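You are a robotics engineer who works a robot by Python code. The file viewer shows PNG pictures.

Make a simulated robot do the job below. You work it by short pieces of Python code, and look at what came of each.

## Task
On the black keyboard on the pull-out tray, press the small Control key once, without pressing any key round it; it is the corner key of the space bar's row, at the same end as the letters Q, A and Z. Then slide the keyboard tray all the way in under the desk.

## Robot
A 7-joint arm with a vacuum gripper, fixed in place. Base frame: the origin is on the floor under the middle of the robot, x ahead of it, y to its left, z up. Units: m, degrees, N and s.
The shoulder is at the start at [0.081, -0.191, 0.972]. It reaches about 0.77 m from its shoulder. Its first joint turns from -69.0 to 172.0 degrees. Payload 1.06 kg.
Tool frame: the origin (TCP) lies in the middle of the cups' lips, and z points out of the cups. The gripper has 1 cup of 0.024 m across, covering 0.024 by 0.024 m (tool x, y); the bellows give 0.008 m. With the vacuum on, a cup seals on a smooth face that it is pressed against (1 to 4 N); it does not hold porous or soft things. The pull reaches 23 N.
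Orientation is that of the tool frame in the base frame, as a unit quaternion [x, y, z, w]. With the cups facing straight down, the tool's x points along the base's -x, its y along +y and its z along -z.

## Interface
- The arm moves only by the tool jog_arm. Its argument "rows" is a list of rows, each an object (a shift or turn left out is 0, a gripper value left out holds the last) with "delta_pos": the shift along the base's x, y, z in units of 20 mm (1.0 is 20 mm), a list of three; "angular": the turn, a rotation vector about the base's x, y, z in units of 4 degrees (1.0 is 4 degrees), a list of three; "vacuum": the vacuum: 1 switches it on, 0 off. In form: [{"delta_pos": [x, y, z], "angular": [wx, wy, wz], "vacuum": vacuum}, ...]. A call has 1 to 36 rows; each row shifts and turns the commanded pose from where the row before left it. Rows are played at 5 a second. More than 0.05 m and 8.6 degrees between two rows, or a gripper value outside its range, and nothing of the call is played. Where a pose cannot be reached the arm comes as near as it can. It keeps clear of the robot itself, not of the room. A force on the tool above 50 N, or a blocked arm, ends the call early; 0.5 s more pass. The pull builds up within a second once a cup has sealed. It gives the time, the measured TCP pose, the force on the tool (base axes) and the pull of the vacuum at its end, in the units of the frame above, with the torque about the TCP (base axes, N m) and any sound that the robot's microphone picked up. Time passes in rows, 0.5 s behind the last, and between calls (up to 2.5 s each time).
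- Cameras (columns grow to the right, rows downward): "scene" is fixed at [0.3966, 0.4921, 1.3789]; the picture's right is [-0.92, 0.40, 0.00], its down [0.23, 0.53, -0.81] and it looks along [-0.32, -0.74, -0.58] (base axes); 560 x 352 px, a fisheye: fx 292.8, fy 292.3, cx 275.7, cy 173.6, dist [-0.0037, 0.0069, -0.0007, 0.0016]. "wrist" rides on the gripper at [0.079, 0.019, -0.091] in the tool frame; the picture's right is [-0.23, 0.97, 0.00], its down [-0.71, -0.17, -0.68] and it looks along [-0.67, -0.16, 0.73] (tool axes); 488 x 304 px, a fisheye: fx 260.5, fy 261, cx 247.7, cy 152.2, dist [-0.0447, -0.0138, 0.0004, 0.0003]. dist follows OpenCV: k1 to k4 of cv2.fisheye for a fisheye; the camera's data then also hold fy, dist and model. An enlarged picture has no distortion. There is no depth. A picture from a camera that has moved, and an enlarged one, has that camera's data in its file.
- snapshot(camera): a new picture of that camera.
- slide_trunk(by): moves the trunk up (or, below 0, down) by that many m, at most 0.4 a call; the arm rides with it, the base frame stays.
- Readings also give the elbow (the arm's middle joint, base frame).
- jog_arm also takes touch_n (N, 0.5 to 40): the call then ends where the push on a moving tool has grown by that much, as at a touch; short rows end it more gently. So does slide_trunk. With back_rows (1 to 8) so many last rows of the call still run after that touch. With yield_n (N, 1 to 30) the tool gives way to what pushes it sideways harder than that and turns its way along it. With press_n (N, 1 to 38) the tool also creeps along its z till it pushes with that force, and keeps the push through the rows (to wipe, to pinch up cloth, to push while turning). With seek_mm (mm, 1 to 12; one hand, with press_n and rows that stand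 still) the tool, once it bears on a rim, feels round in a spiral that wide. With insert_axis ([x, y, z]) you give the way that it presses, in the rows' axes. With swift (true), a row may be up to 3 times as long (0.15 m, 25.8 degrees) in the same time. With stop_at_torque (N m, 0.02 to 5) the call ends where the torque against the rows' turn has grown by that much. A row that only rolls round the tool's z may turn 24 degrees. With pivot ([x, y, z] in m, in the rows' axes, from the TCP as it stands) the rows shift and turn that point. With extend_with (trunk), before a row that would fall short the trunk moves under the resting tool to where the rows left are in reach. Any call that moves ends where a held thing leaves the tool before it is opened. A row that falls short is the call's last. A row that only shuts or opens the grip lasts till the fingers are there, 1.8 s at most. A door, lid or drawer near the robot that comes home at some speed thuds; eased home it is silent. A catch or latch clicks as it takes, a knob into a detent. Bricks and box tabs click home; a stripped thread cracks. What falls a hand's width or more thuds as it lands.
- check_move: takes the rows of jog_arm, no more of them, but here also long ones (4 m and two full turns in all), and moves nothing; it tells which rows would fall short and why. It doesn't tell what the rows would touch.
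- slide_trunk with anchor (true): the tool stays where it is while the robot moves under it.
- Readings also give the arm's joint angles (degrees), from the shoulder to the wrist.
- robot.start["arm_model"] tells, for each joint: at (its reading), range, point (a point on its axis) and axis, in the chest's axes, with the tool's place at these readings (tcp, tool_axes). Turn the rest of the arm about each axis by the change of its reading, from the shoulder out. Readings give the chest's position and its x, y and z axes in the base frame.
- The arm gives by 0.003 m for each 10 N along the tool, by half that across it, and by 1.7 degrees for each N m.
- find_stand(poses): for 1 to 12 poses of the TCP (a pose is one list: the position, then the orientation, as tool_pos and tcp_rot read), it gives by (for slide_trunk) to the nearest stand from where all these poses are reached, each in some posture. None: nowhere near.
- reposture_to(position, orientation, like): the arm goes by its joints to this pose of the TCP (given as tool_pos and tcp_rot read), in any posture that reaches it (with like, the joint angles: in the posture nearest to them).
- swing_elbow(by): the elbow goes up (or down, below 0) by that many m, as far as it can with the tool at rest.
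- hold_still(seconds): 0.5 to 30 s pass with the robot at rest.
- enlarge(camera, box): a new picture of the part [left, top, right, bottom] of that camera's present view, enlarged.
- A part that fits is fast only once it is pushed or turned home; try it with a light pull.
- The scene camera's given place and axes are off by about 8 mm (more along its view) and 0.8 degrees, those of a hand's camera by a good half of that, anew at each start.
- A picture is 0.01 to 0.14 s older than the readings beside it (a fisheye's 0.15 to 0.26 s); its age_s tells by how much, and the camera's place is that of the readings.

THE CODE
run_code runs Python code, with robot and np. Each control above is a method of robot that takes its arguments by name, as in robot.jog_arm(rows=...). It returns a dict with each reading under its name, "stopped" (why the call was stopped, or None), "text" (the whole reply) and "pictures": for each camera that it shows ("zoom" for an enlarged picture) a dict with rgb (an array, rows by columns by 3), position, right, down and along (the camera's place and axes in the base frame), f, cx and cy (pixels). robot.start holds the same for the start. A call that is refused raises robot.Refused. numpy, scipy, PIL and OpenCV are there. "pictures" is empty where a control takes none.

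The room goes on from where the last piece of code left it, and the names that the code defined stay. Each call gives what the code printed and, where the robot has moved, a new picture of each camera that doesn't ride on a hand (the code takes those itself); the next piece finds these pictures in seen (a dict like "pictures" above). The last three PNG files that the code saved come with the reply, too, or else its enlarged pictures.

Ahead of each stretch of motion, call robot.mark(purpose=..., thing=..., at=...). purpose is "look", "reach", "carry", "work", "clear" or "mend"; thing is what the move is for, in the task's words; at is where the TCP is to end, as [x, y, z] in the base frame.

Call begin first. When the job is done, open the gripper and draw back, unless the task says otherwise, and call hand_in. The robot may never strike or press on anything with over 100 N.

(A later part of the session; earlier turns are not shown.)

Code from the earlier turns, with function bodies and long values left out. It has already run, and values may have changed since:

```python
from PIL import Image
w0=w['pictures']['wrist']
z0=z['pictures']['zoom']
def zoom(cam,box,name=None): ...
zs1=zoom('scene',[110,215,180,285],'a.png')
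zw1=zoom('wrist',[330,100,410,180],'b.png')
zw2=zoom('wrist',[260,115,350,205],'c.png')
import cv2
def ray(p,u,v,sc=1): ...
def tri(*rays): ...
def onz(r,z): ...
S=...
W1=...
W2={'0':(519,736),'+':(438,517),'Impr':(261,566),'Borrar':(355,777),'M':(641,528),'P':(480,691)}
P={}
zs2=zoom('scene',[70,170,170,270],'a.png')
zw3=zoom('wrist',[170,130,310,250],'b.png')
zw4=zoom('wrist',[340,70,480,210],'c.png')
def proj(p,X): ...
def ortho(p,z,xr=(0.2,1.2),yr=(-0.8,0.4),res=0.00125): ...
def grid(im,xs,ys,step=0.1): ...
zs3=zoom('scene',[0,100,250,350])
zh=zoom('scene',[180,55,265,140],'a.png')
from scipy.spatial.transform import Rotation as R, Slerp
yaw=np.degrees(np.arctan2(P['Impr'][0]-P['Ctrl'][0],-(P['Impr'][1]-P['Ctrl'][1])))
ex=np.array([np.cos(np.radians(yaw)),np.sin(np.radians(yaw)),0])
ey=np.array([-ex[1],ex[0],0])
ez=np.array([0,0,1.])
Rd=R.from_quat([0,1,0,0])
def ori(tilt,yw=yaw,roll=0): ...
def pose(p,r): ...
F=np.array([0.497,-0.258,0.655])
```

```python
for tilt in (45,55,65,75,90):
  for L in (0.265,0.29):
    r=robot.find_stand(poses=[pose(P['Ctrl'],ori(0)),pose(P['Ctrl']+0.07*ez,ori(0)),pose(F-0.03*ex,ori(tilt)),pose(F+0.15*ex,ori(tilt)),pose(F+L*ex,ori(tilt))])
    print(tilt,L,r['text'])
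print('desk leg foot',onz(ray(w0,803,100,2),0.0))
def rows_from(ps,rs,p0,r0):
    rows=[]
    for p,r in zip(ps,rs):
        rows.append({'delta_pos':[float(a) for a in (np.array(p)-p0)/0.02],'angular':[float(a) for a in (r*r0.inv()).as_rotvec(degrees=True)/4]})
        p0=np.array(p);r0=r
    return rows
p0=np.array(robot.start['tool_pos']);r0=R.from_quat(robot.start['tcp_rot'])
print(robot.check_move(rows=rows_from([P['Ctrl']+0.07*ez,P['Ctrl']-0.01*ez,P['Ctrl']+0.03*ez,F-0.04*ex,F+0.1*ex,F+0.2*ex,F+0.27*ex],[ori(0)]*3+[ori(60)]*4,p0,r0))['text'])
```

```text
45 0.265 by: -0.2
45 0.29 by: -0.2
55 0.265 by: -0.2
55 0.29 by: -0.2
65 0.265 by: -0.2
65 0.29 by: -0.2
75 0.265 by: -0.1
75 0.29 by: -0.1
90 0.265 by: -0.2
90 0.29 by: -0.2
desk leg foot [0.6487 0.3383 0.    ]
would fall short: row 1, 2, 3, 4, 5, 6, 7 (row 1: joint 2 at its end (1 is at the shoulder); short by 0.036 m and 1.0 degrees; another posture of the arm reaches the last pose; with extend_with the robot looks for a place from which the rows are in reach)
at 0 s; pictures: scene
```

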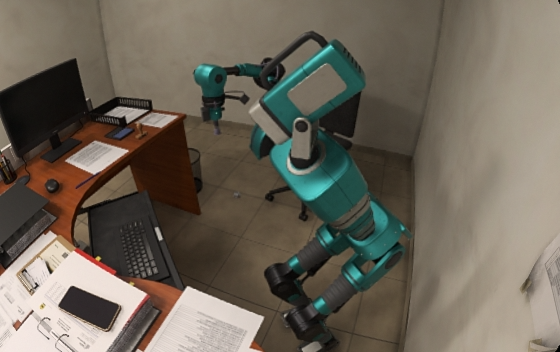

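```python
from scipy.optimize import least_squares
am=robot.start['arm_model']
q0=np.array(am['at']);AX=np.array(am['axis']);PT=np.array(am['point']);RG=np.array(am['range'])
def fk(q,cp,cA):
    # cA rows = chest axes in base
    Rm=np.eye(3);t=np.zeros(3);pts=[]
    for i in range(7):
        pts.append(Rm@PT[i]+t)
        Ri=R.from_rotvec(AX[i]/np.linalg.norm(AX[i])*np.radians(q[i]-q0[i])).as_matrix()
        t=t+Rm@(PT[i]-Ri@PT[i]);Rm=Rm@Ri
    p=Rm@np.array(am['tcp'])+t;A=Rm@np.array(am['tool_axes']).T
    C=np.array(cA).T
    return C@p+cp,C@A,np.array(pts)@C.T+cp
cp0=np.array(robot.start['chest position']);cA0=np.array(robot.start['chest axes'])
print(fk(q0,cp0,cA0))
def ik(p,r,qi,cp,cA,w=1e-5):
    def f(q):
        pp,A,_=fk(q,cp,cA)
        return np.r_[pp-p,0.2*R.from_matrix(A@r.as_matrix().T).as_rotvec(),w*(q-qi)]
    s=least_squares(f,np.clip(qi,RG[:,0]+.01,RG[:,1]-.01),bounds=(RG[:,0],RG[:,1]))
    return s.x,np.linalg.norm(s.fun[:6])
def follow(way,q,cp,cA,n=8):
    p,A,_=fk(q,cp,cA);r=R.from_matrix(A)
    for (p1,r1) in way:
        sl=Slerp([0,1],R.concatenate([r,r1]));em=0
        for s in np.linspace(0,1,n+1)[1:]:
            q,e=ik(p+(p1-p)*s,sl(s),q,cp,cA);em=max(em,e)
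        p,r=p1,r1
        print('  ',p.round(3),q.round(0),'err %.4f'%em,'elbow',fk(q,cp,cA)[2][3].round(3))
    return q
for dz in (0,-0.1,-0.15,-0.2):
    print(dz)
    follow([(P['Ctrl']+0.07*ez,ori(0)),(P['Ctrl']-0.01*ez,ori(0)),(F-0.04*ex,ori(60)),(F+0.15*ex,ori(60)),(F+0.27*ex,ori(60))],q0,cp0+dz*ez,cA0)
```

```text
(array([ 0.2403, -0.3179,  0.9626]), array([[-1.    ,  0.0009,  0.0017],
       [ 0.0009,  1.    ,  0.0003],
       [-0.0017,  0.0003, -1.    ]]), array([[ 0.0808, -0.1244,  0.9718],
       [ 0.0808, -0.1914,  0.9718],
       [ 0.0508, -0.2713,  1.0022],
       [ 0.0062, -0.4621,  1.0857],
       [ 0.0939, -0.4489,  1.1155],
       [ 0.2399, -0.3179,  1.1456],
       [ 0.2401, -0.3179,  1.0906]]))
0
   [ 0.538 -0.09   0.747] [ -60.  147.   91.   78.  -94.   83. -142.] err 0.0204 elbow [ 0.348 -0.332  0.947]
   [ 0.538 -0.09   0.667] [ -66.  147.   85.   77.  -96.   72. -143.] err 0.0279 elbow [ 0.344 -0.332  0.918]
   [ 0.457 -0.263  0.655] [ -66.  104.   72.  122. -164.   37. -102.] err 0.0347 elbow [ 0.178 -0.477  0.944]
   [ 0.646 -0.238  0.655] [ -66.  134.   74.   81. -164.   26.  -96.] err 0.0309 elbow [ 0.304 -0.39   0.92 ]
   [ 0.765 -0.221  0.655] [ -66.  147.   74.   51. -137.   10. -121.] err 0.0442 elbow [ 0.342 -0.333  0.913]
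-0.1
   [ 0.538 -0.09   0.747] [ -48.  147.   89.   78.  -84.   90. -143.] err 0.0212 elbow [ 0.347 -0.332  0.906]
   [ 0.538 -0.09   0.667] [ -58.  147.   90.   79.  -92.   85. -142.] err 0.0206 elbow [ 0.349 -0.332  0.859]
   [ 0.457 -0.263  0.655] [ -66.   96.   84.  134. -161.   44. -106.] err 0.0000 elbow [ 0.137 -0.489  0.858]
   [ 0.646 -0.238  0.655] [ -60.  126.   81.   89. -143.   31. -119.] err 0.0000 elbow [ 0.28  -0.418  0.852]
   [ 0.765 -0.221  0.655] [ -66.  147.   87.   45. -103.   18. -166.] err 0.0068 elbow [ 0.344 -0.332  0.82 ]
-0.15
   [ 0.538 -0.09   0.747] [ -41.  147.   88.   77.  -79.   93. -143.] err 0.0254 elbow [ 0.342 -0.332  0.884]
   [ 0.538 -0.09   0.667] [ -51.  147.   89.   79.  -87.   88. -142.] err 0.0243 elbow [ 0.349 -0.332  0.838]
   [ 0.457 -0.263  0.655] [ -58.   92.   86.  135. -146.   45. -116.] err 0.0000 elbow [ 0.121 -0.492  0.818]
   [ 0.646 -0.238  0.655] [ -56.  124.   85.   91. -134.   35. -128.] err 0.0000 elbow [ 0.272 -0.426  0.816]
   [ 0.765 -0.221  0.655] [ -61.  147.   87.   46. -101.   23. -166.] err 0.0000 elbow [ 0.347 -0.334  0.795]
-0.2
   [ 0.538 -0.09   0.747] [ -35.  147.   87.   75.  -75.   95. -145.] err 0.0322 elbow [ 0.334 -0.332  0.861]
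   [ 0.538 -0.09   0.667] [ -45.  147.   88.   78.  -82.   91. -143.] err 0.0306 elbow [ 0.345 -0.332  0.817]
   [ 0.457 -0.263  0.655] [ -48.   91.   87.  134. -132.   48. -126.] err 0.0000 elbow [ 0.112 -0.493  0.774]
   [ 0.646 -0.238  0.655] [ -50.  123.   85.   91. -125.   38. -135.] err 0.0000 elbow [ 0.268 -0.429  0.785]
   [ 0.765 -0.221  0.655] [ -56.  145.   89.   49. -101.   29. -167.] err 0.0000 elbow [ 0.345 -0.339  0.766]
at 0 s; pictures: none, as the robot has not moved
```

```python
K=P['Ctrl']-0.006*ex+0.003*ey
H=K+0.19*ez
for seed in ([80,20,-20,80,0,90,-150],[80,25,-45,80,-30,90,-150],[100,25,-70,80,-60,90,-150],[120,25,-90,80,-80,90,-145],[80,25,-45,80,30,90,-150]):
    q,e=ik(H,ori(0),np.array(seed,float),cp0,cA0)
    print('seed',seed,'->',q.round(0),'%.4f'%e,'elbow',fk(q,cp0,cA0)[2][3].round(3))
    path=np.array([fk(q0+(q-q0)*s,cp0,cA0)[0] for s in np.linspace(0,1,6)]);print(path.round(3).tolist())
    follow([(K+0.07*ez,ori(0)),(K-0.01*ez,ori(0)),(F-0.04*ex+0.03*ez+0.05*ey,ori(50)),(F+0.05*ey,ori(65)),(F+0.05*ey+0.15*ex,ori(65)),(F+0.05*ey+0.28*ex,ori(65))],q,cp0-0.12*ez,cA0)
```

```text
seed [80, 20, -20, 80, 0, 90, -150] -> [ 125.   26.  -73.   72.  -96.  106. -143.] 0.0000 elbow [ 0.364 -0.3    0.978]
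[[0.24, -0.318, 0.963], [0.306, -0.33, 0.939], [0.379, -0.308, 0.909], [0.448, -0.252, 0.883], [0.5, -0.172, 0.869], [0.532, -0.088, 0.867]]
   [ 0.532 -0.088  0.747] [ 125.   26.  -73.   72.  -96.  106. -143.] err 0.0000 elbow [ 0.364 -0.3    0.858]
   [ 0.532 -0.088  0.667] [ 117.   28.  -76.   74. -100.   98. -143.] err 0.0000 elbow [ 0.359 -0.306  0.818]
   [ 0.451 -0.214  0.685] [ 106.   76.  -72.  135. -134.   63. -121.] err 0.0000 elbow [ 0.176 -0.478  0.829]
   [ 0.49  -0.208  0.655] [  91.   72.  -68.  133. -164.   55. -108.] err 0.0000 elbow [ 0.185 -0.47   0.794]
   [ 0.639 -0.188  0.655] [ 100.   51.  -69.   97. -154.   44. -124.] err 0.0000 elbow [ 0.276 -0.409  0.772]
   [ 0.768 -0.17   0.655] [ 110.   28.  -76.   49. -132.   24. -150.] err 0.0000 elbow [ 0.352 -0.309  0.785]
seed [80, 25, -45, 80, -30, 90, -150] -> [ 125.   26.  -75.   72.  -95.  105. -143.] 0.0000 elbow [ 0.363 -0.301  0.981]
[[0.24, -0.318, 0.963], [0.306, -0.329, 0.939], [0.379, -0.307, 0.908], [0.447, -0.25, 0.883], [0.499, -0.171, 0.869], [0.532, -0.088, 0.867]]
   [ 0.532 -0.088  0.747] [ 125.   26.  -75.   72.  -95.  105. -143.] err 0.0000 elbow [ 0.363 -0.301  0.861]
   [ 0.532 -0.088  0.667] [ 118.   28.  -78.   74.  -99.   97. -143.] err 0.0000 elbow [ 0.359 -0.307  0.822]
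   [ 0.451 -0.214  0.685] [ 108.   76.  -74.  135. -134.   62. -120.] err 0.0000 elbow [ 0.176 -0.478  0.831]
   [ 0.49  -0.208  0.655] [  91.   72.  -68.  133. -164.   55. -108.] err 0.0000 elbow [ 0.185 -0.47   0.794]
   [ 0.639 -0.188  0.655] [ 100.   51.  -69.   97. -154.   44. -124.] err 0.0000 elbow [ 0.276 -0.409  0.772]
   [ 0.768 -0.17   0.655] [ 110.   28.  -76.   49. -132.   24. -150.] err 0.0000 elbow [ 0.352 -0.309  0.785]
seed [100, 25, -70, 80, -60, 90, -150] -> [ 129.   27.  -81.   72.  -90.  101. -143.] 0.0000 elbow [ 0.361 -0.303  0.996]
[[0.24, -0.318, 0.963], [0.306, -0.327, 0.938], [0.379, -0.302, 0.908], [0.446, -0.243, 0.883], [0.498, -0.165, 0.869], [0.532, -0.088, 0.867]]
   [ 0.532 -0.088  0.747] [ 129.   27.  -81.   72.  -90.  101. -143.] err 0.0000 elbow [ 0.361 -0.303  0.876]
   [ 0.532 -0.088  0.667] [ 121.   28.  -84.   74.  -94.   93. -142.] err 0.0000 elbow [ 0.36  -0.309  0.837]
   [ 0.451 -0.214  0.685] [ 115.   77.  -82.  135. -135.   61. -119.] err 0.0000 elbow [ 0.178 -0.478  0.84 ]
   [ 0.49  -0.208  0.655] [  91.   72.  -68.  133. -164.   55. -108.] err 0.0000 elbow [ 0.185 -0.47   0.794]
   [ 0.639 -0.188  0.655] [ 100.   51.  -69.   97. -154.   44. -124.] err 0.0000 elbow [ 0.276 -0.409  0.772]
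   [ 0.768 -0.17   0.655] [ 110.   28.  -76.   49. -131.   24. -150.] err 0.0000 elbow [ 0.352 -0.309  0.785]
seed [120, 25, -90, 80, -80, 90, -145] -> [ 133.   27.  -89.   72.  -84.   97. -143.] 0.0000 elbow [ 0.358 -0.305  1.014]
[[0.24, -0.318, 0.963], [0.306, -0.323, 0.937], [0.379, -0.295, 0.907], [0.445, -0.233, 0.883], [0.495, -0.157, 0.869], [0.532, -0.088, 0.867]]
   [ 0.532 -0.088  0.747] [ 133.   27.  -89.   72.  -84.   97. -143.] err 0.0000 elbow [ 0.358 -0.305  0.894]
   [ 0.532 -0.088  0.667] [ 126.   28.  -92.   74.  -89.   89. -142.] err 0.0000 elbow [ 0.36  -0.309  0.856]
   [ 0.451 -0.214  0.685] [ 124.   76.  -91.  135. -135.   60. -117.] err 0.0000 elbow [ 0.18  -0.478  0.85 ]
   [ 0.49  -0.208  0.655] [  91.   72.  -68.  133. -164.   55. -108.] err 0.0000 elbow [ 0.185 -0.47   0.795]
   [ 0.639 -0.188  0.655] [ 100.   51.  -70.   97. -154.   44. -124.] err 0.0000 elbow [ 0.276 -0.409  0.772]
   [ 0.768 -0.17   0.655] [ 110.   28.  -76.   49. -131.   24. -150.] err 0.0000 elbow [ 0.352 -0.309  0.785]
seed [80, 25, -45, 80, 30, 90, -150] -> [ 136.   27.  -94.   72.  -81.   94. -143.] 0.0000 elbow [ 0.357 -0.305  1.025]
[[0.24, -0.318, 0.963], [0.306, -0.321, 0.937], [0.378, -0.29, 0.907], [0.444, -0.227, 0.883], [0.494, -0.152, 0.868], [0.532, -0.088, 0.867]]
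   [ 0.532 -0.088  0.747] [ 136.   27.  -94.   72.  -81.   94. -143.] err 0.0000 elbow [ 0.357 -0.305  0.905]
   [ 0.532 -0.088  0.667] [ 129.   28.  -97.   74.  -85.   86. -142.] err 0.0000 elbow [ 0.36  -0.308  0.867]
   [ 0.451 -0.214  0.685] [ 130.   76.  -97.  135. -135.   59. -115.] err 0.0000 elbow [ 0.182 -0.477  0.857]
   [ 0.49  -0.208  0.655] [  91.   72.  -68.  133. -164.   55. -108.] err 0.0000 elbow [ 0.185 -0.47   0.795]
   [ 0.639 -0.188  0.655] [ 100.   51.  -70.   97. -154.   44. -124.] err 0.0000 elbow [ 0.276 -0.409  0.773]
   [ 0.768 -0.17   0.655] [ 110.   28.  -76.   49. -131.   24. -150.] err 0.0000 elbow [ 0.352 -0.309  0.785]
at 0 s; pictures: none, as the robot has not moved
```

```python
robot.mark(purpose='reach',thing='Control key',at=[0.24,-0.319,0.762])
st=robot.slide_trunk(by=-0.2);print(st['text'])
cp=np.array(st['chest position']);cA=np.array(st['chest axes']);qn=np.array(st['joint angles'])
print(fk(qn,cp,cA))
w1=robot.snapshot(camera='wrist')['pictures']['wrist']
Image.fromarray(w1['rgb']).resize((976,608),Image.LANCZOS).save('a.png')
```

```text
t: 3.2
tool_pos: [0.2404, -0.3184, 0.7643]
tcp_rot: [0.001, 1.0, 0.0, 0.003]
ft_force: [-0.4, -0.5, 0.6]
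moment: [-0.03, 0.02, 0.0]
pull: 0.0
joint angles: [118.9, 112.0, -31.4, 131.8, -54.4, 114.7, -148.6]
elbow: [0.0491, -0.4766, 0.8111]
trunk travel left (down, up): [-0.063, 0.43]
chest position: [0.1232, 0.0003, 0.7751]
chest axes: [[0.6879, 0.0, -0.7258], [0.0, 1.0, 0.0], [0.7258, 0.0, 0.6879]]
(array([ 0.2414, -0.3176,  0.7635]), array([[-1.    ,  0.0007,  0.0043],
       [ 0.0007,  1.    ,  0.0006],
       [-0.0043,  0.0007, -1.    ]]), array([[ 0.137 , -0.1241,  0.7606],
       [ 0.137 , -0.1911,  0.7606],
       [ 0.1046, -0.2751,  0.7709],
       [ 0.0499, -0.4764,  0.814 ],
       [ 0.125 , -0.4579,  0.8667],
       [ 0.2406, -0.3177,  0.9464],
       [ 0.2409, -0.3177,  0.8915]]))
at 3 s; pictures: scene, a.png
```

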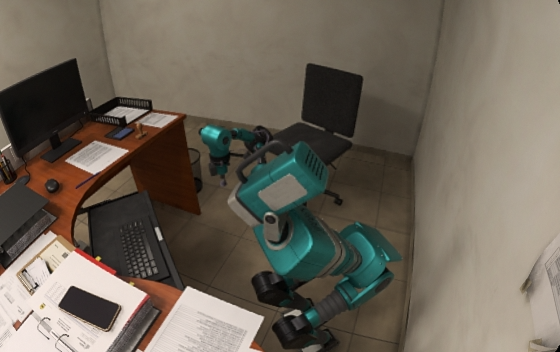

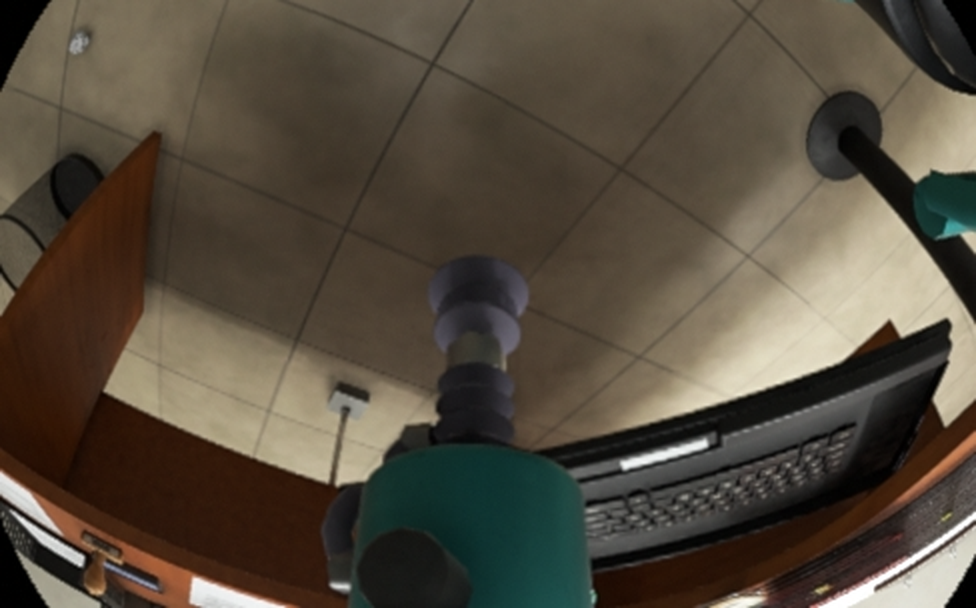

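```python
zw5=zoom('wrist',[300,190,380,270],'a.png')
zw6=zoom('wrist',[400,150,485,250],'b.png')
zs4=zoom('scene',[150,100,400,350],'c.png')
H=K+0.06*ez
for seed in ([135,25,-70,80,-90,105,-145],[145,25,-85,80,-85,95,-145],[155,25,-100,80,-75,90,-145]):
    q,e=ik(H,ori(0),np.array(seed,float),cp,cA)
    print('seed',seed,'->',q.round(0),'%.4f'%e,'elbow',fk(q,cp,cA)[2][3].round(3))
    path=np.array([fk(qn+(q-qn)*s,cp,cA)[0] for s in np.linspace(0,1,8)]);print(path.round(3).tolist())
    path=np.array([fk(qn+(q-qn)*s,cp,cA)[2][5] for s in np.linspace(0,1,8)]);print('wrist',path.round(3).tolist())
    follow([(K-0.01*ez,ori(0)),(F-0.03*ex+0.03*ez+0.08*ey,ori(45)),(F-0.02*ex+0.08*ey,ori(55)),(F+0.08*ey+0.15*ex,ori(55)),(F+0.08*ey+0.28*ex,ori(55))],q,cp,cA)
```

```text
4.46 times; it has an f, cx and cy of its own {'position': array([ 0.1618, -0.2979,  0.8539]), 'right': array([0.2362, 0.9717, 0.0022]), 'down': array([ 0.7051, -0.173 ,  0.6877]), 'along': array([ 0.6686, -0.1609, -0.7259]), 'f': 1162.3, 'cx': -238.9, 'cy': -165.2, 'age_s': 0.184} (488, 488, 3)
1.97 times; it has an f, cx and cy of its own {'position': array([ 0.1618, -0.2979,  0.8539]), 'right': array([0.2362, 0.9717, 0.0022]), 'down': array([ 0.7051, -0.173 ,  0.6877]), 'along': array([ 0.6686, -0.1609, -0.7259]), 'f': 512.8, 'cx': -347.2, 'cy': 75.5, 'age_s': 0.184} (488, 488, 3)
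1.82 times; it has an f, cx and cy of its own {'position': array([0.3966, 0.4921, 1.3789]), 'right': array([-0.917 ,  0.3988,  0.    ]), 'down': array([ 0.2326,  0.5348, -0.8124]), 'along': array([-0.324 , -0.7449, -0.5832]), 'f': 531.8, 'cx': 281.6, 'cy': 155.0, 'age_s': 0.238} (560, 560, 3)
seed [135, 25, -70, 80, -90, 105, -145] -> [ 143.   29.  -69.   82.  -87.  115. -133.] 0.0000 elbow [ 0.412 -0.312  0.803]
[[0.241, -0.318, 0.763], [0.292, -0.318, 0.763], [0.345, -0.306, 0.76], [0.396, -0.282, 0.757], [0.442, -0.246, 0.753], [0.482, -0.199, 0.748], [0.512, -0.146, 0.743], [0.532, -0.088, 0.737]]
wrist [[0.241, -0.318, 0.946], [0.285, -0.336, 0.945], [0.336, -0.337, 0.94], [0.39, -0.32, 0.935], [0.442, -0.284, 0.932], [0.485, -0.231, 0.928], [0.516, -0.164, 0.925], [0.532, -0.088, 0.92]]
   [ 0.532 -0.088  0.667] [ 136.   31.  -72.   88.  -92.  108. -132.] err 0.0000 elbow [ 0.409 -0.325  0.765]
   [ 0.456 -0.183  0.685] [ 132.   71.  -61.  141. -112.   84. -120.] err 0.0000 elbow [ 0.26  -0.468  0.764]
   [ 0.466 -0.181  0.655] [ 156.   73.  -97.  144. -127.   69. -109.] err 0.0100 elbow [ 0.246 -0.472  0.795]
   [ 0.635 -0.158  0.655] [ 150.   53.  -99.  109. -129.   56. -117.] err 0.0000 elbow [ 0.338 -0.414  0.803]
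   [ 0.764 -0.141  0.655] [ 144.   34.  -97.   70. -117.   43. -137.] err 0.0000 elbow [ 0.4   -0.338  0.792]
seed [145, 25, -85, 80, -85, 95, -145] -> [ 152.   31.  -83.   82.  -78.  106. -134.] 0.0000 elbow [ 0.4   -0.321  0.838]
[[0.241, -0.318, 0.763], [0.292, -0.314, 0.762], [0.344, -0.299, 0.759], [0.394, -0.272, 0.756], [0.439, -0.233, 0.753], [0.478, -0.187, 0.749], [0.508, -0.137, 0.743], [0.532, -0.088, 0.737]]
wrist [[0.241, -0.318, 0.946], [0.286, -0.338, 0.943], [0.339, -0.34, 0.937], [0.394, -0.321, 0.933], [0.445, -0.282, 0.929], [0.487, -0.227, 0.927], [0.516, -0.16, 0.925], [0.532, -0.088, 0.92]]
   [ 0.532 -0.088  0.667] [ 145.   33.  -86.   88.  -83.   99. -132.] err 0.0000 elbow [ 0.402 -0.332  0.804]
   [ 0.456 -0.183  0.685] [ 148.   72.  -79.  140. -110.   79. -117.] err 0.0000 elbow [ 0.253 -0.469  0.79 ]
   [ 0.466 -0.181  0.655] [ 156.   73.  -97.  144. -127.   69. -109.] err 0.0100 elbow [ 0.246 -0.472  0.795]
   [ 0.635 -0.158  0.655] [ 150.   53.  -99.  109. -129.   56. -117.] err 0.0000 elbow [ 0.338 -0.414  0.803]
   [ 0.764 -0.141  0.655] [ 144.   34.  -97.   70. -117.   43. -137.] err 0.0000 elbow [ 0.4   -0.338  0.792]
seed [155, 25, -100, 80, -75, 90, -145] -> [ 162.   31.  -98.   83.  -69.   98. -137.] 0.0000 elbow [ 0.386 -0.323  0.873]
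[[0.241, -0.318, 0.763], [0.292, -0.309, 0.761], [0.343, -0.289, 0.759], [0.393, -0.258, 0.756], [0.436, -0.217, 0.754], [0.473, -0.172, 0.749], [0.504, -0.127, 0.743], [0.532, -0.088, 0.737]]
wrist [[0.241, -0.318, 0.946], [0.287, -0.339, 0.941], [0.342, -0.34, 0.934], [0.398, -0.318, 0.929], [0.449, -0.276, 0.926], [0.489, -0.219, 0.925], [0.517, -0.154, 0.923], [0.532, -0.088, 0.92]]
   [ 0.532 -0.088  0.667] [ 155.   33. -101.   88.  -74.   90. -134.] err 0.0000 elbow [ 0.393 -0.331  0.842]
   [ 0.456 -0.183  0.685] [ 165.   72.  -97.  140. -109.   74. -115.] err 0.0000 elbow [ 0.246 -0.468  0.815]
   [ 0.466 -0.181  0.655] [ 156.   73.  -97.  144. -127.   69. -109.] err 0.0100 elbow [ 0.246 -0.472  0.795]
   [ 0.635 -0.158  0.655] [ 150.   53.  -99.  109. -129.   56. -117.] err 0.0000 elbow [ 0.338 -0.414  0.803]
   [ 0.764 -0.141  0.655] [ 144.   34.  -97.   70. -117.   43. -137.] err 0.0000 elbow [ 0.4   -0.338  0.792]
at 3 s; pictures: a.png, b.png, c.png
```

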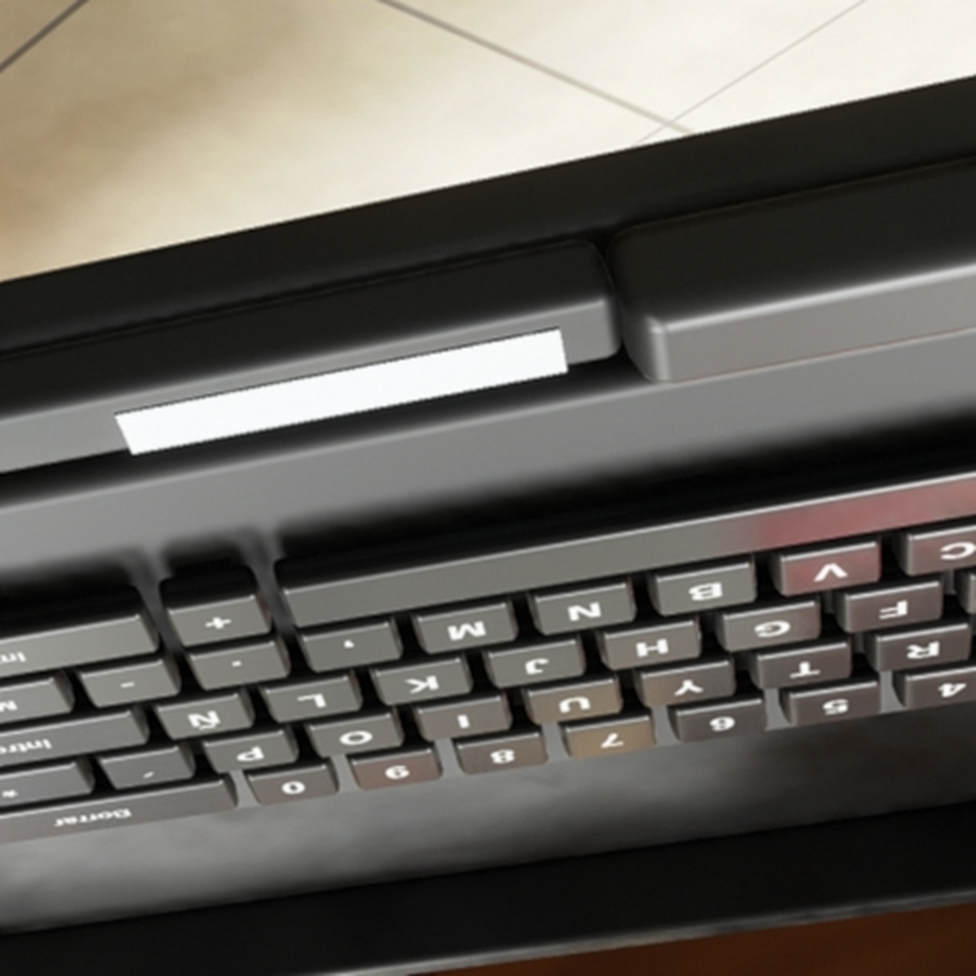

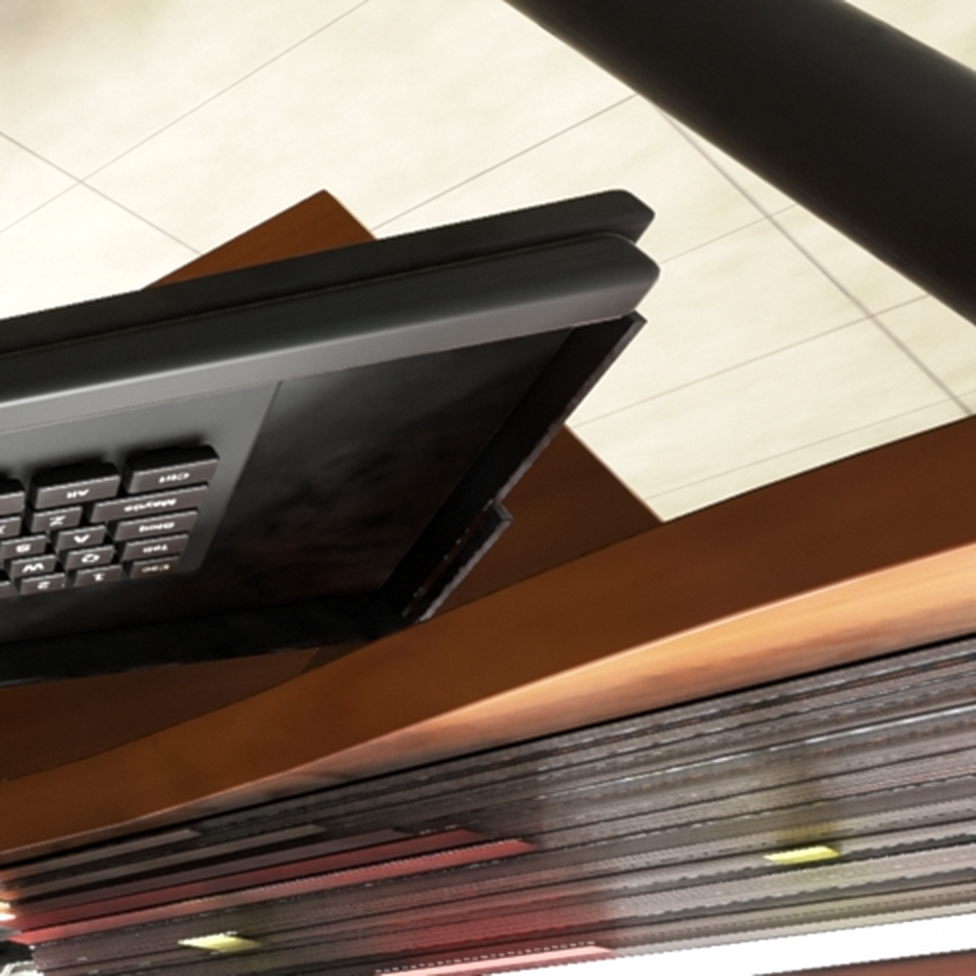

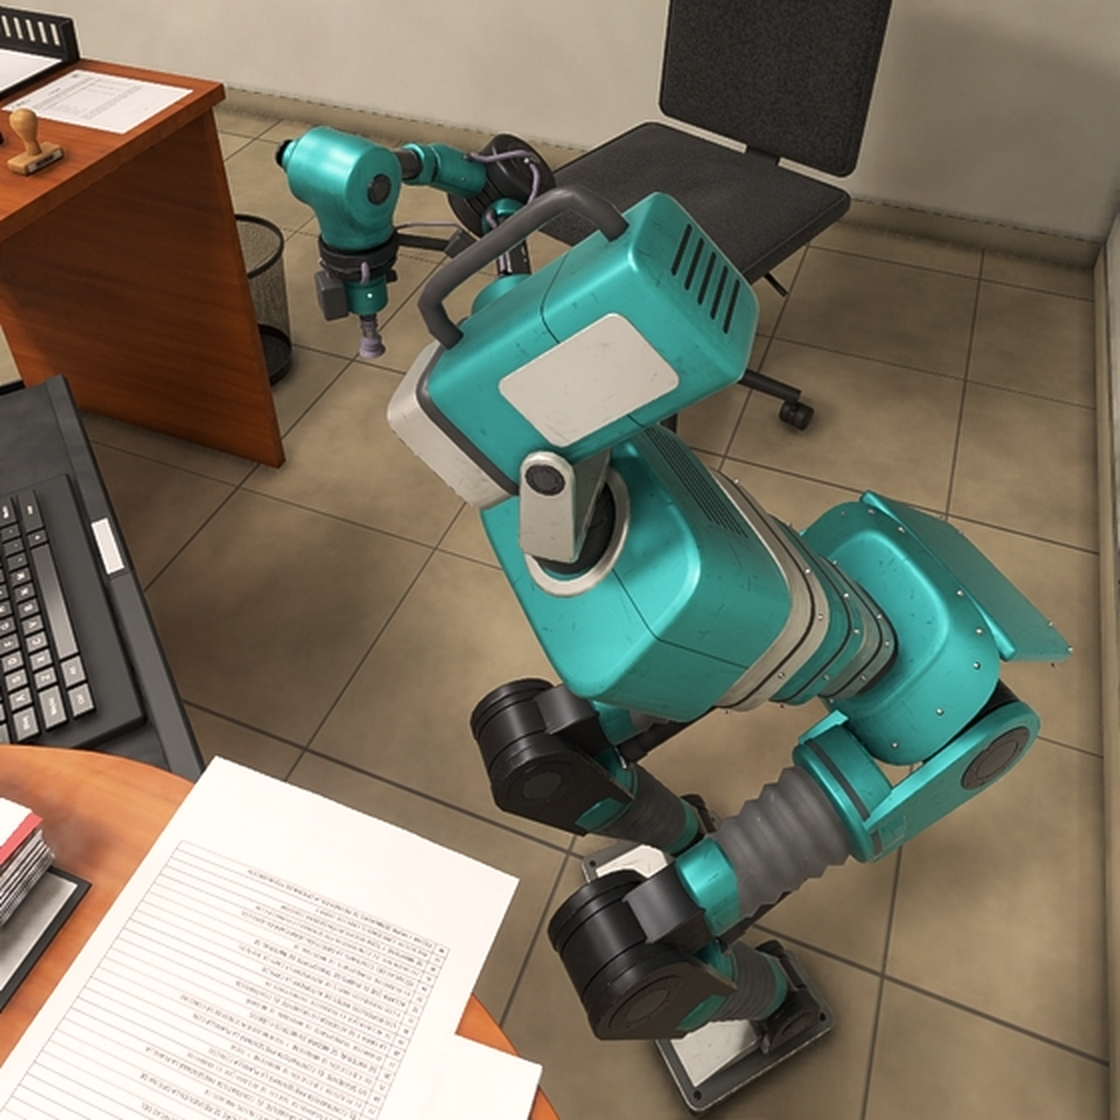

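```python
robot.mark(purpose='reach',thing='Control key',at=[float(a) for a in H])
st=robot.reposture_to(position=[float(a) for a in H],orientation=[float(a) for a in ori(0).as_quat()],like=[152,31,-83,82,-78,106,-134]);print(st['text'])
w2=robot.snapshot(camera='wrist')['pictures']['wrist']
Image.fromarray(w2['rgb']).resize((976,608),Image.LANCZOS).save('a.png')
uv=proj(w2,P['Ctrl'])[0];print(uv)
zw7=zoom('wrist',[int(uv[0]-75),int(uv[1]-40),int(uv[0]+45),int(uv[1]+80)],'b.png')
zs5=zoom('scene',[110,215,180,285],'c.png')
```

```text
t: 6.1
tool_pos: [0.5317, -0.0884, 0.7378]
tcp_rot: [-0.067, 0.998, 0.001, -0.003]
ft_force: [0.3, 1.0, -0.7]
moment: [0.03, 0.04, 0.01]
pull: 0.1
joint angles: [150.9, 30.4, -81.2, 81.5, -79.4, 107.6, -134.0]
elbow: [0.4009, -0.3168, 0.8332]
trunk travel left (down, up): [-0.063, 0.43]
chest position: [0.1222, -0.001, 0.773]
chest axes: [[0.6874, 0.0001, -0.7262], [-0.0001, 1.0, 0.0], [0.7262, 0.0, 0.6874]]
[244.9095  92.4522]
3.72 times; it has an f, cx and cy of its own {'position': array([ 0.4528, -0.0797,  0.828 ]), 'right': array([0.1035, 0.9947, 0.0003]), 'down': array([ 0.7283, -0.076 ,  0.6811]), 'along': array([ 0.6774, -0.0702, -0.7322]), 'f': 969.8, 'cx': 323.1, 'cy': 411.1, 'age_s': 0.161} (488, 488, 3)
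5.75 times; it has an f, cx and cy of its own {'position': array([0.3966, 0.4921, 1.3789]), 'right': array([-0.917 ,  0.3988,  0.    ]), 'down': array([ 0.2326,  0.5348, -0.8124]), 'along': array([-0.324 , -0.7449, -0.5832]), 'f': 1682.5, 'cx': 1134.1, 'cy': -226.5, 'age_s': 0.248} (560, 560, 3)
at 6 s; pictures: scene, a.png, b.png, c.png
```

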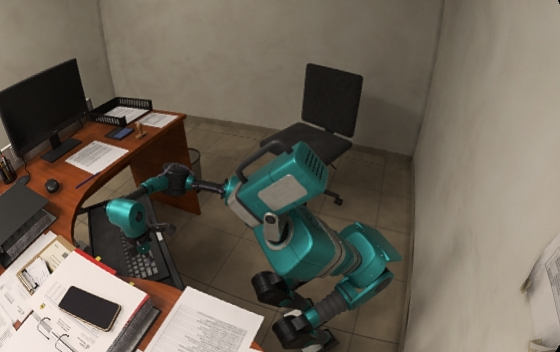

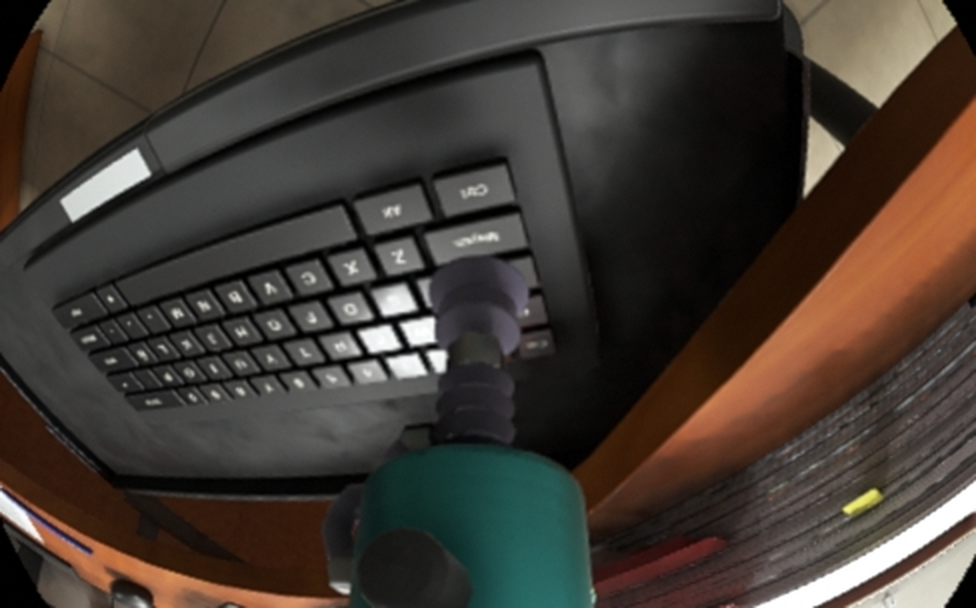

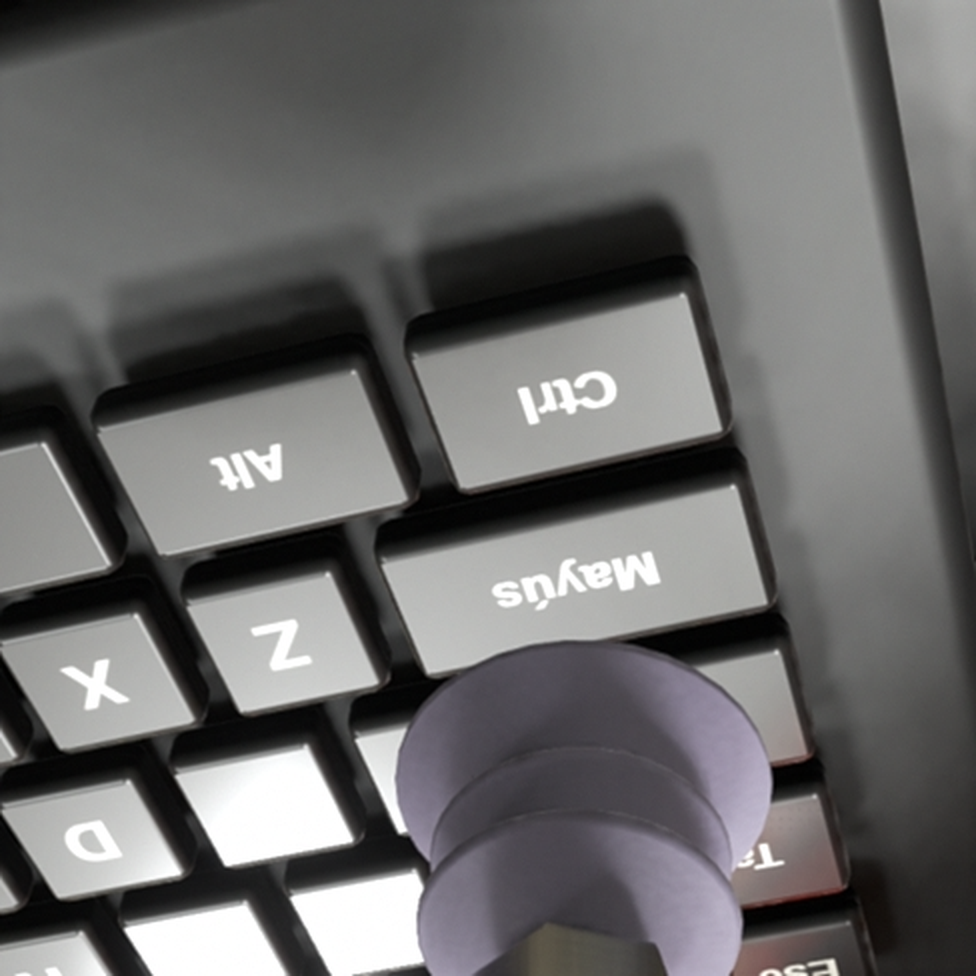

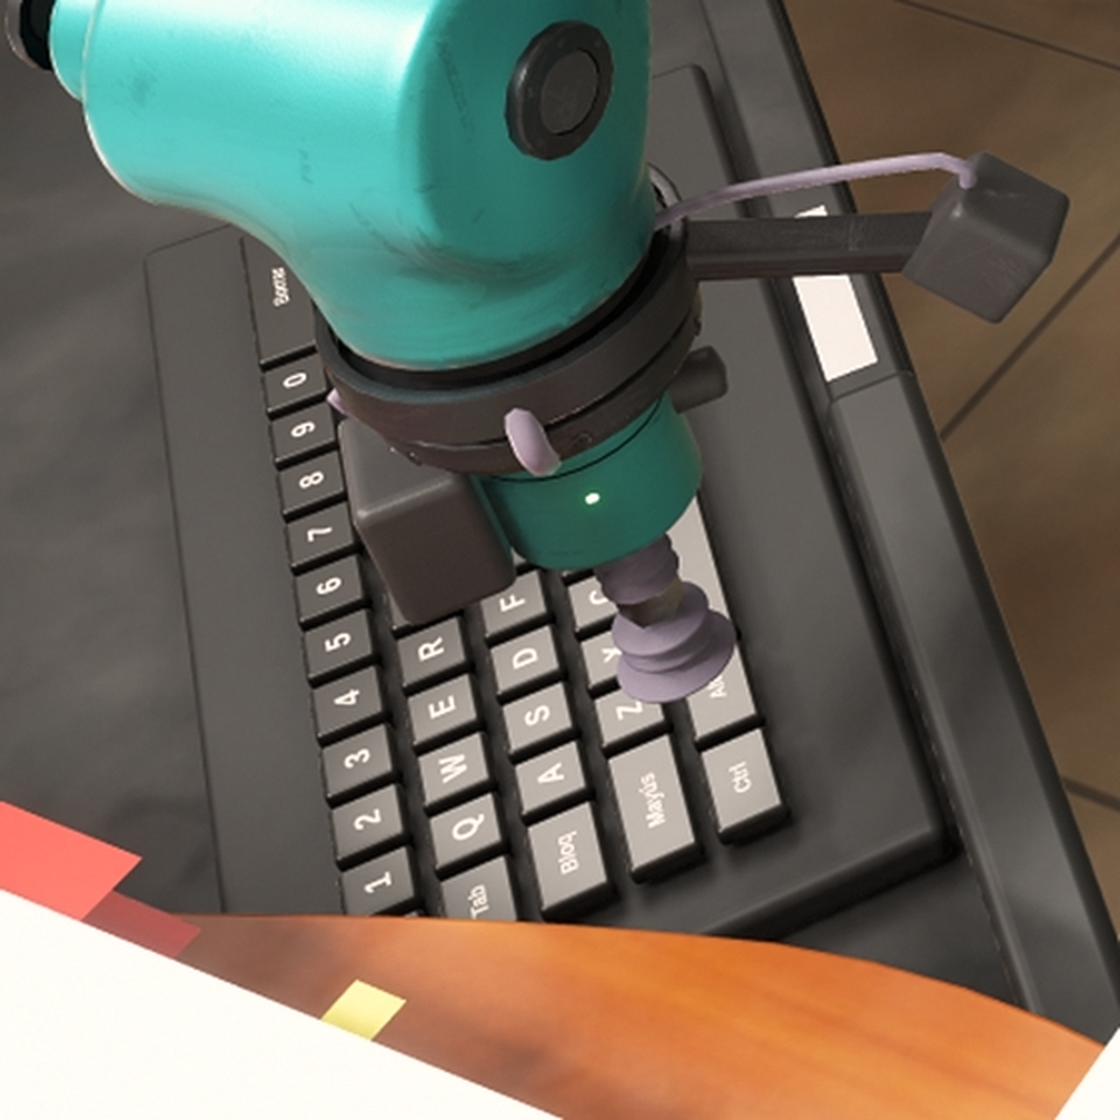

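```python
S.update({'X':(615,650),'D':(524,657),'L1':(776,222),'L2':(824,206),'L3':(877,362),'L4':(828,381)})
W1.update({'X':(353,620),'D':(315,686)})
W2.update({'L1':(362,347),'L2':(346,299),'L3':(689,202),'L4':(698,251),'B':(828,479),'G':(889,527),'6':(866,651)})
W5={'B':(705,591),'G':(772,628),'6':(721,722),'0':(293,787),'+':(218,622),'M':(466,629),'P':(250,753),'Borrar':(93,817),'L1':(131,454),'L2':(114,413),'L3':(560,327),'L4':(568,371)}
W6={'Ctrl':(174,477),'Alt':(77,494),'Z':(58,521),'A':(78,539),'Q':(91,558),'1':(98,576),'Mayus':(151,505)}
W7={'Ctrl':(568,396),'Alt':(248,467),'Z':(282,646),'Mayus':(577,582),'X':(93,685),'D':(92,841)}
views=[(zs1,S,0),(zw1,W1,1),(zw2,W2,1),(zw5,W5,1),(zw6,W6,1),(zw7,W7,1)]
def corr(p,c):
    A=np.array([p['right'],p['down'],p['along']]).T
    A2=A@R.from_rotvec(c[3:]).as_matrix()
    q=dict(p);q['position']=np.array(p['position'])+A@c[:3];q['right'],q['down'],q['along']=A2.T
    return q
rims=[(zw7,1,st,[(397,780),(773,770),(580,641),(480,661),(690,667),(420,712),(750,716),(410,835),(758,822)]),
      (zs5,0,st,[(617,672),(735,640),(665,703),(710,685),(630,695)]),
      (zh,0,robot.start,[(496,1040),(594,1036),(545,1060),(515,1056),(578,1053)])]
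names=list(S)
def BA(views,rims):
    X0=np.array([tri(*[ray(p,*o[n],2) for p,o,c in views if n in o])[0] for n in names])
    def res(x):
        C=[x[:6],x[6:12]];X=x[12:].reshape(-1,3);r=[]
        for p,o,c in views:
            pc=corr(p,C[c]);idx=[names.index(n) for n in o]
            uv=(np.array(list(o.values()))+0.5)/2-0.5
            r+=list(((proj(pc,X[idx])-uv)/p['f']/0.0012).ravel())
        for p,c,s_,pts in rims:
            pc=corr(p,C[c]);T=np.array(s_['tool_pos']);n=R.from_quat(s_['tcp_rot']).as_matrix()[:,2];T=T-0.0004*n
            for u in pts:
                o,d=ray(pc,*u,2);Y=o+d*((T-o)@n)/(d@n);r.append((np.linalg.norm(Y-T)-0.012)/(0.0003 if c else 0.0008))
        r+=list(x[:3]/0.006)+list(x[3:6]/0.010)+list(x[6:9]/0.0035)+list(x[9:12]/0.006)
        return np.array(r)
    s=least_squares(res,np.r_[np.zeros(12),X0.ravel()],x_scale=0.001)
    return s
sol=BA(views,rims);CS,CW=sol.x[:6],sol.x[6:12];PB=dict(zip(names,sol.x[12:].reshape(-1,3)))
print(np.sqrt(np.mean(sol.fun**2)),CS,CW);print(sol.fun[-31:])
for n in names:print(n,PB[n])
c7=corr(zw7,CW);zk=PB['Ctrl'][2]
cor=np.array([onz(ray(c7,*u,2),zk) for u in [(412,354),(686,292),(722,432),(459,490)]]);KC=cor.mean(0)
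print('centre',KC)
print('ctrl',(cor-KC)@np.c_[ex,ey])
print('mayus',(np.array([onz(ray(c7,*u,2),zk) for u in [(382,560),(735,484)]])-KC)@np.c_[ex,ey])
print('alt',(np.array([onz(ray(c7,*u,2),zk) for u in [(352,368),(404,502)]])-KC)@np.c_[ex,ey])
print('pitch',np.linalg.norm(PB['1']-PB['0'])/9, np.degrees(np.arctan2((PB['0']-PB['1'])[0],-(PB['0']-PB['1'])[1])))
```

```text
0.531260436121731 [ 0.0012 -0.0132  0.0067 -0.0055 -0.0001 -0.004 ] [ 0.0043  0.0003 -0.0079  0.0063 -0.0058  0.0165]
[ 0.9426  1.5129 -0.0682  0.5772  0.0969  0.3493  0.7875  2.0445  0.1719
  1.2666 -0.2499  1.0607  1.08    0.8553  1.4249  0.4928 -0.0378 -0.2684
  0.5562  0.2028 -2.1935  1.1088 -0.5515 -0.0078 -0.4046  1.2249  0.0777
 -2.2514  1.0467 -0.9627  2.7536]
Ctrl [ 0.5317 -0.0907  0.6879]
Alt [ 0.5351 -0.1194  0.688 ]
Z [ 0.5546 -0.1212  0.6879]
Q [ 0.59   -0.1022  0.6876]
1 [ 0.6088 -0.095   0.6872]
A [ 0.5724 -0.11    0.6873]
B [ 0.5648 -0.1968  0.6868]
6 [ 0.622  -0.1892  0.6861]
G [ 0.5825 -0.1848  0.6868]
Mayus [ 0.5508 -0.0926  0.6879]
0 [ 0.6324 -0.2647  0.6854]
+ [ 0.5562 -0.2748  0.6861]
Impr [ 0.5617 -0.3128  0.6856]
Borrar [ 0.6374 -0.3025  0.6851]
M [ 0.5702 -0.2344  0.6861]
P [ 0.6141 -0.2718  0.6855]
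X [ 0.557  -0.1403  0.6879]
D [ 0.5773 -0.1471  0.6873]
L1 [ 0.5138 -0.2838  0.6765]
L2 [ 0.5009 -0.2853  0.6761]
L3 [ 0.4924 -0.2194  0.6768]
L4 [ 0.505  -0.2179  0.6771]
centre [ 0.5315 -0.0905  0.6879]
ctrl [[-0.007  -0.0116]
 [-0.0066  0.0119]
 [ 0.0069  0.0117]
 [ 0.0067 -0.012 ]]
mayus [[ 0.012  -0.0211]
 [ 0.0124  0.0117]]
alt [[-0.0071 -0.0169]
 [ 0.0066 -0.0171]]
pitch 0.01903905850825302 7.921066773123715
at 6 s; pictures: none, as the robot has not moved
```

```python
st_h=st
# groups: 0 start pose, 1 after trunk, 2 hover
TP={0:robot.start,1:{'tool_pos':[0.2404,-0.3184,0.7643],'tcp_rot':[0.001,1.0,0.0,0.003]},2:st_h}
views=[(zs1,S,None),(zw1,W1,0),(zw2,W2,0),(zw5,W5,1),(zw6,W6,1),(zw7,W7,2)]
rims=[(zw7,True,2,[(397,780),(773,770),(580,641),(480,661),(690,667),(420,712),(750,716),(410,835),(758,822)]),
      (zw3,True,0,[(330,182),(653,186),(490,63),(400,85),(590,92),(345,235),(635,238)]),
      (zs5,False,2,[(617,672),(735,640),(665,703),(710,685),(630,695)]),
      (zh,False,0,[(496,1040),(594,1036),(545,1060),(515,1056),(578,1053)])]
def posed(p,g,e):
    T=np.array(TP[g]['tool_pos']);Rm=R.from_rotvec(e[3:]).as_matrix();q=dict(p)
    q['position']=T+e[:3]+Rm@(np.array(p['position'])-T)
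    for k in('right','down','along'):q[k]=Rm@np.array(p[k])
    return q
keys=[i for i,n in enumerate(names) if not n.startswith('L')]
def BA(views,rims,sr=0.0006):
    ng=len(TP)
    X0=np.array([tri(*[ray(p,*o[n],2) for p,o,c in views if n in o])[0] for n in names])
    def res(x):
        C=[x[:6],x[6:12]];dr,dh=x[12:14];E=x[14:14+6*ng].reshape(ng,6);X=x[14+6*ng:].reshape(-1,3);r=[]
        for p,o,g in views:
            pc=corr(p,C[0]) if g is None else posed(corr(p,C[1]),g,E[g]);idx=[names.index(n) for n in o]
            uv=(np.array(list(o.values()))+0.5)/2-0.5
            r+=list(((proj(pc,X[idx])-uv)/0.8).ravel())
        for p,c,g,pts in rims:
            pc=posed(corr(p,C[1]),g,E[g]) if c else corr(p,C[0]);T=np.array(TP[g]['tool_pos'])+E[g][:3]
            n=(R.from_rotvec(E[g][3:])*R.from_quat(TP[g]['tcp_rot'])).as_matrix()[:,2];T=T-(0.0004+dh)*n
            for u in pts:
                o,d=ray(pc,*u,2);Y=o+d*((T-o)@n)/(d@n);r.append((np.linalg.norm(Y-T)-0.012-dr)/(0.0002 if c else 0.0006))
        r+=list((X[keys,2]-X[keys,2].mean())/0.0005)
        r+=list(x[:3]/[0.005,0.005,0.009])+list(x[3:6]/0.009)+list(x[6:9]/[0.003,0.003,0.005])+list(x[9:12]/0.005)+[dr/sr,dh/0.001]
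        r+=list((E/[0.0005,0.0005,0.0005,0.003,0.003,0.003]).ravel())
        return np.array(r)
    s=least_squares(res,np.r_[np.zeros(14+6*ng),X0.ravel()],x_scale=0.001)
    cov=np.linalg.inv(s.jac.T@s.jac)
    print('rms',np.sqrt(np.mean(s.fun**2)),'CS',s.x[:6],'CW',s.x[6:12],'dr,dh',s.x[12:14]);print(s.x[14:14+6*ng].reshape(ng,6))
    PB=dict(zip(names,s.x[14+6*ng:].reshape(-1,3)))
    print('Ctrl',PB['Ctrl'],'sd',np.sqrt(np.diag(cov))[14+6*ng:17+6*ng],'pitch',np.linalg.norm(PB['1']-PB['0'])/9,'L',PB['L2'],PB['L3'])
    return s,PB
sol,PB=BA(views,rims)
sol2,PB2=BA(views,rims,0.003)
```

```text
rms 0.723785737046321 CS [ 0.0018 -0.0015  0.0078  0.0063 -0.001  -0.0005] CW [ 0.0042 -0.0016 -0.008  -0.0008 -0.0051  0.0086] dr,dh [ 0.0005 -0.0002]
[[ 0.0001  0.0001 -0.0001  0.0014  0.0004 -0.0005]
 [ 0.     -0.0003  0.0003 -0.0009 -0.0028 -0.0024]
 [-0.0001  0.0002 -0.0001 -0.0017 -0.0007 -0.0009]]
Ctrl [ 0.5304 -0.0905  0.6885] sd [0.0007 0.0005 0.0012] pitch 0.019000765944048526 L [ 0.5002 -0.2851  0.6781] [ 0.4917 -0.2193  0.6782]
rms 0.7212334321899431 CS [ 0.0017 -0.0013  0.0078  0.0064 -0.0009 -0.0004] CW [ 0.0043 -0.0016 -0.0081 -0.0008 -0.0051  0.0086] dr,dh [ 0.0006 -0.0002]
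[[ 0.0001  0.0001 -0.0001  0.0014  0.0004 -0.0005]
 [-0.     -0.0003  0.0003 -0.0009 -0.0028 -0.0025]
 [-0.0001  0.0002 -0.0001 -0.0016 -0.0008 -0.0009]]
Ctrl [ 0.5304 -0.0905  0.6885] sd [0.0007 0.0005 0.0012] pitch 0.01900255212239961 L [ 0.5002 -0.2851  0.6781] [ 0.4917 -0.2193  0.6782]
at 6 s; pictures: none, as the robot has not moved
```

```python
CS,CW=sol.x[:6],sol.x[6:12]
KC=PB['Ctrl'].copy()
KT=KC-0.0055*ex+0.002*ey
A1=KT+0.012*ez
def ease(n): 
    s=np.linspace(0,1,n+1)[1:];return 3*s**2-2*s**3
robot.mark(purpose='reach',thing='Control key',at=[float(a) for a in A1])
ps=[H+(A1-H)*s for s in ease(5)]
st=robot.jog_arm(rows=rows_from(ps,[ori(0)]*5,H,ori(0)));print(st['text'],A1)
uv=proj(corr(robot.snapshot(camera='wrist')['pictures']['wrist'],CW),KC)[0];print(uv)
zw8=zoom('wrist',[int(uv[0]-75),int(uv[1]-50),int(uv[0]+55),int(uv[1]+80)])
zs6=zoom('scene',[110,215,180,285])
def overlay(p,c,name,circles):
    im=np.array(Image.fromarray(p['rgb']).resize((p['rgb'].shape[1]*2,p['rgb'].shape[0]*2),Image.LANCZOS));pc=corr(p,c)
    for T,col in circles:
        a=np.linspace(0,2*np.pi,48)
        for u in proj(pc,np.array(T)+0.012*np.c_[np.cos(a),np.sin(a),0*a])*2+0.5: cv2.circle(im,(int(round(u[0])),int(round(u[1]))),1,col,-1)
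    Image.fromarray(im).save(name)
T=np.array(st['tool_pos'])
overlay(zw8,CW,'a.png',[(T,(0,255,0)),([T[0],T[1],KC[2]],(255,0,0))])
overlay(zs6,CS,'b.png',[(T,(0,255,0)),([T[0],T[1],KC[2]],(255,0,0))])
for n in W7: print(n,proj(corr(zw8,CW),PB[n])*2+0.5)
```

```text
t: 7.5
tool_pos: [0.5242, -0.0893, 0.7007]
tcp_rot: [-0.067, 0.998, 0.001, -0.003]
ft_force: [-0.4, 0.5, -1.3]
moment: [0.04, 0.0, 0.01]
pull: 0.0
joint angles: [147.0, 32.6, -82.0, 86.8, -81.5, 104.1, -131.8]
elbow: [0.3986, -0.3306, 0.8105]
joints allow a turn about the tool's z of: [310.0, -40.0]
trunk travel left (down, up): [-0.063, 0.43]
chest position: [0.1222, -0.001, 0.773]
chest axes: [[0.6874, 0.0, -0.7262], [0.0, 1.0, 0.0], [0.7262, 0.0, 0.6874]] [ 0.5247 -0.0893  0.7005]
[239.3218 140.4679]
3.52 times; it has an f, cx and cy of its own {'position': array([ 0.4465, -0.081 ,  0.7908]), 'right': array([0.1026, 0.9948, 0.0009]), 'down': array([ 0.7282, -0.0757,  0.6812]), 'along': array([ 0.6777, -0.0692, -0.7321]), 'f': 916.6, 'cx': 316.8, 'cy': 232.9, 'age_s': 0.171} (488, 488, 3)
5.75 times; it has an f, cx and cy of its own {'position': array([0.3966, 0.4921, 1.3789]), 'right': array([-0.917 ,  0.3988,  0.    ]), 'down': array([ 0.2326,  0.5348, -0.8124]), 'along': array([-0.324 , -0.7449, -0.5832]), 'f': 1682.5, 'cx': 1134.1, 'cy': -226.5, 'age_s': 0.225} (560, 560, 3)
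Ctrl [[575.0727 383.8016]]
Alt [[223.5646 451.9749]]
Z [[262.3327 618.339 ]]
Mayus [[583.0652 559.1341]]
X [[ 58.824  654.6672]]
D [[ 60.9805 795.8091]]
at 7 s; pictures: scene, a.png, b.png
```

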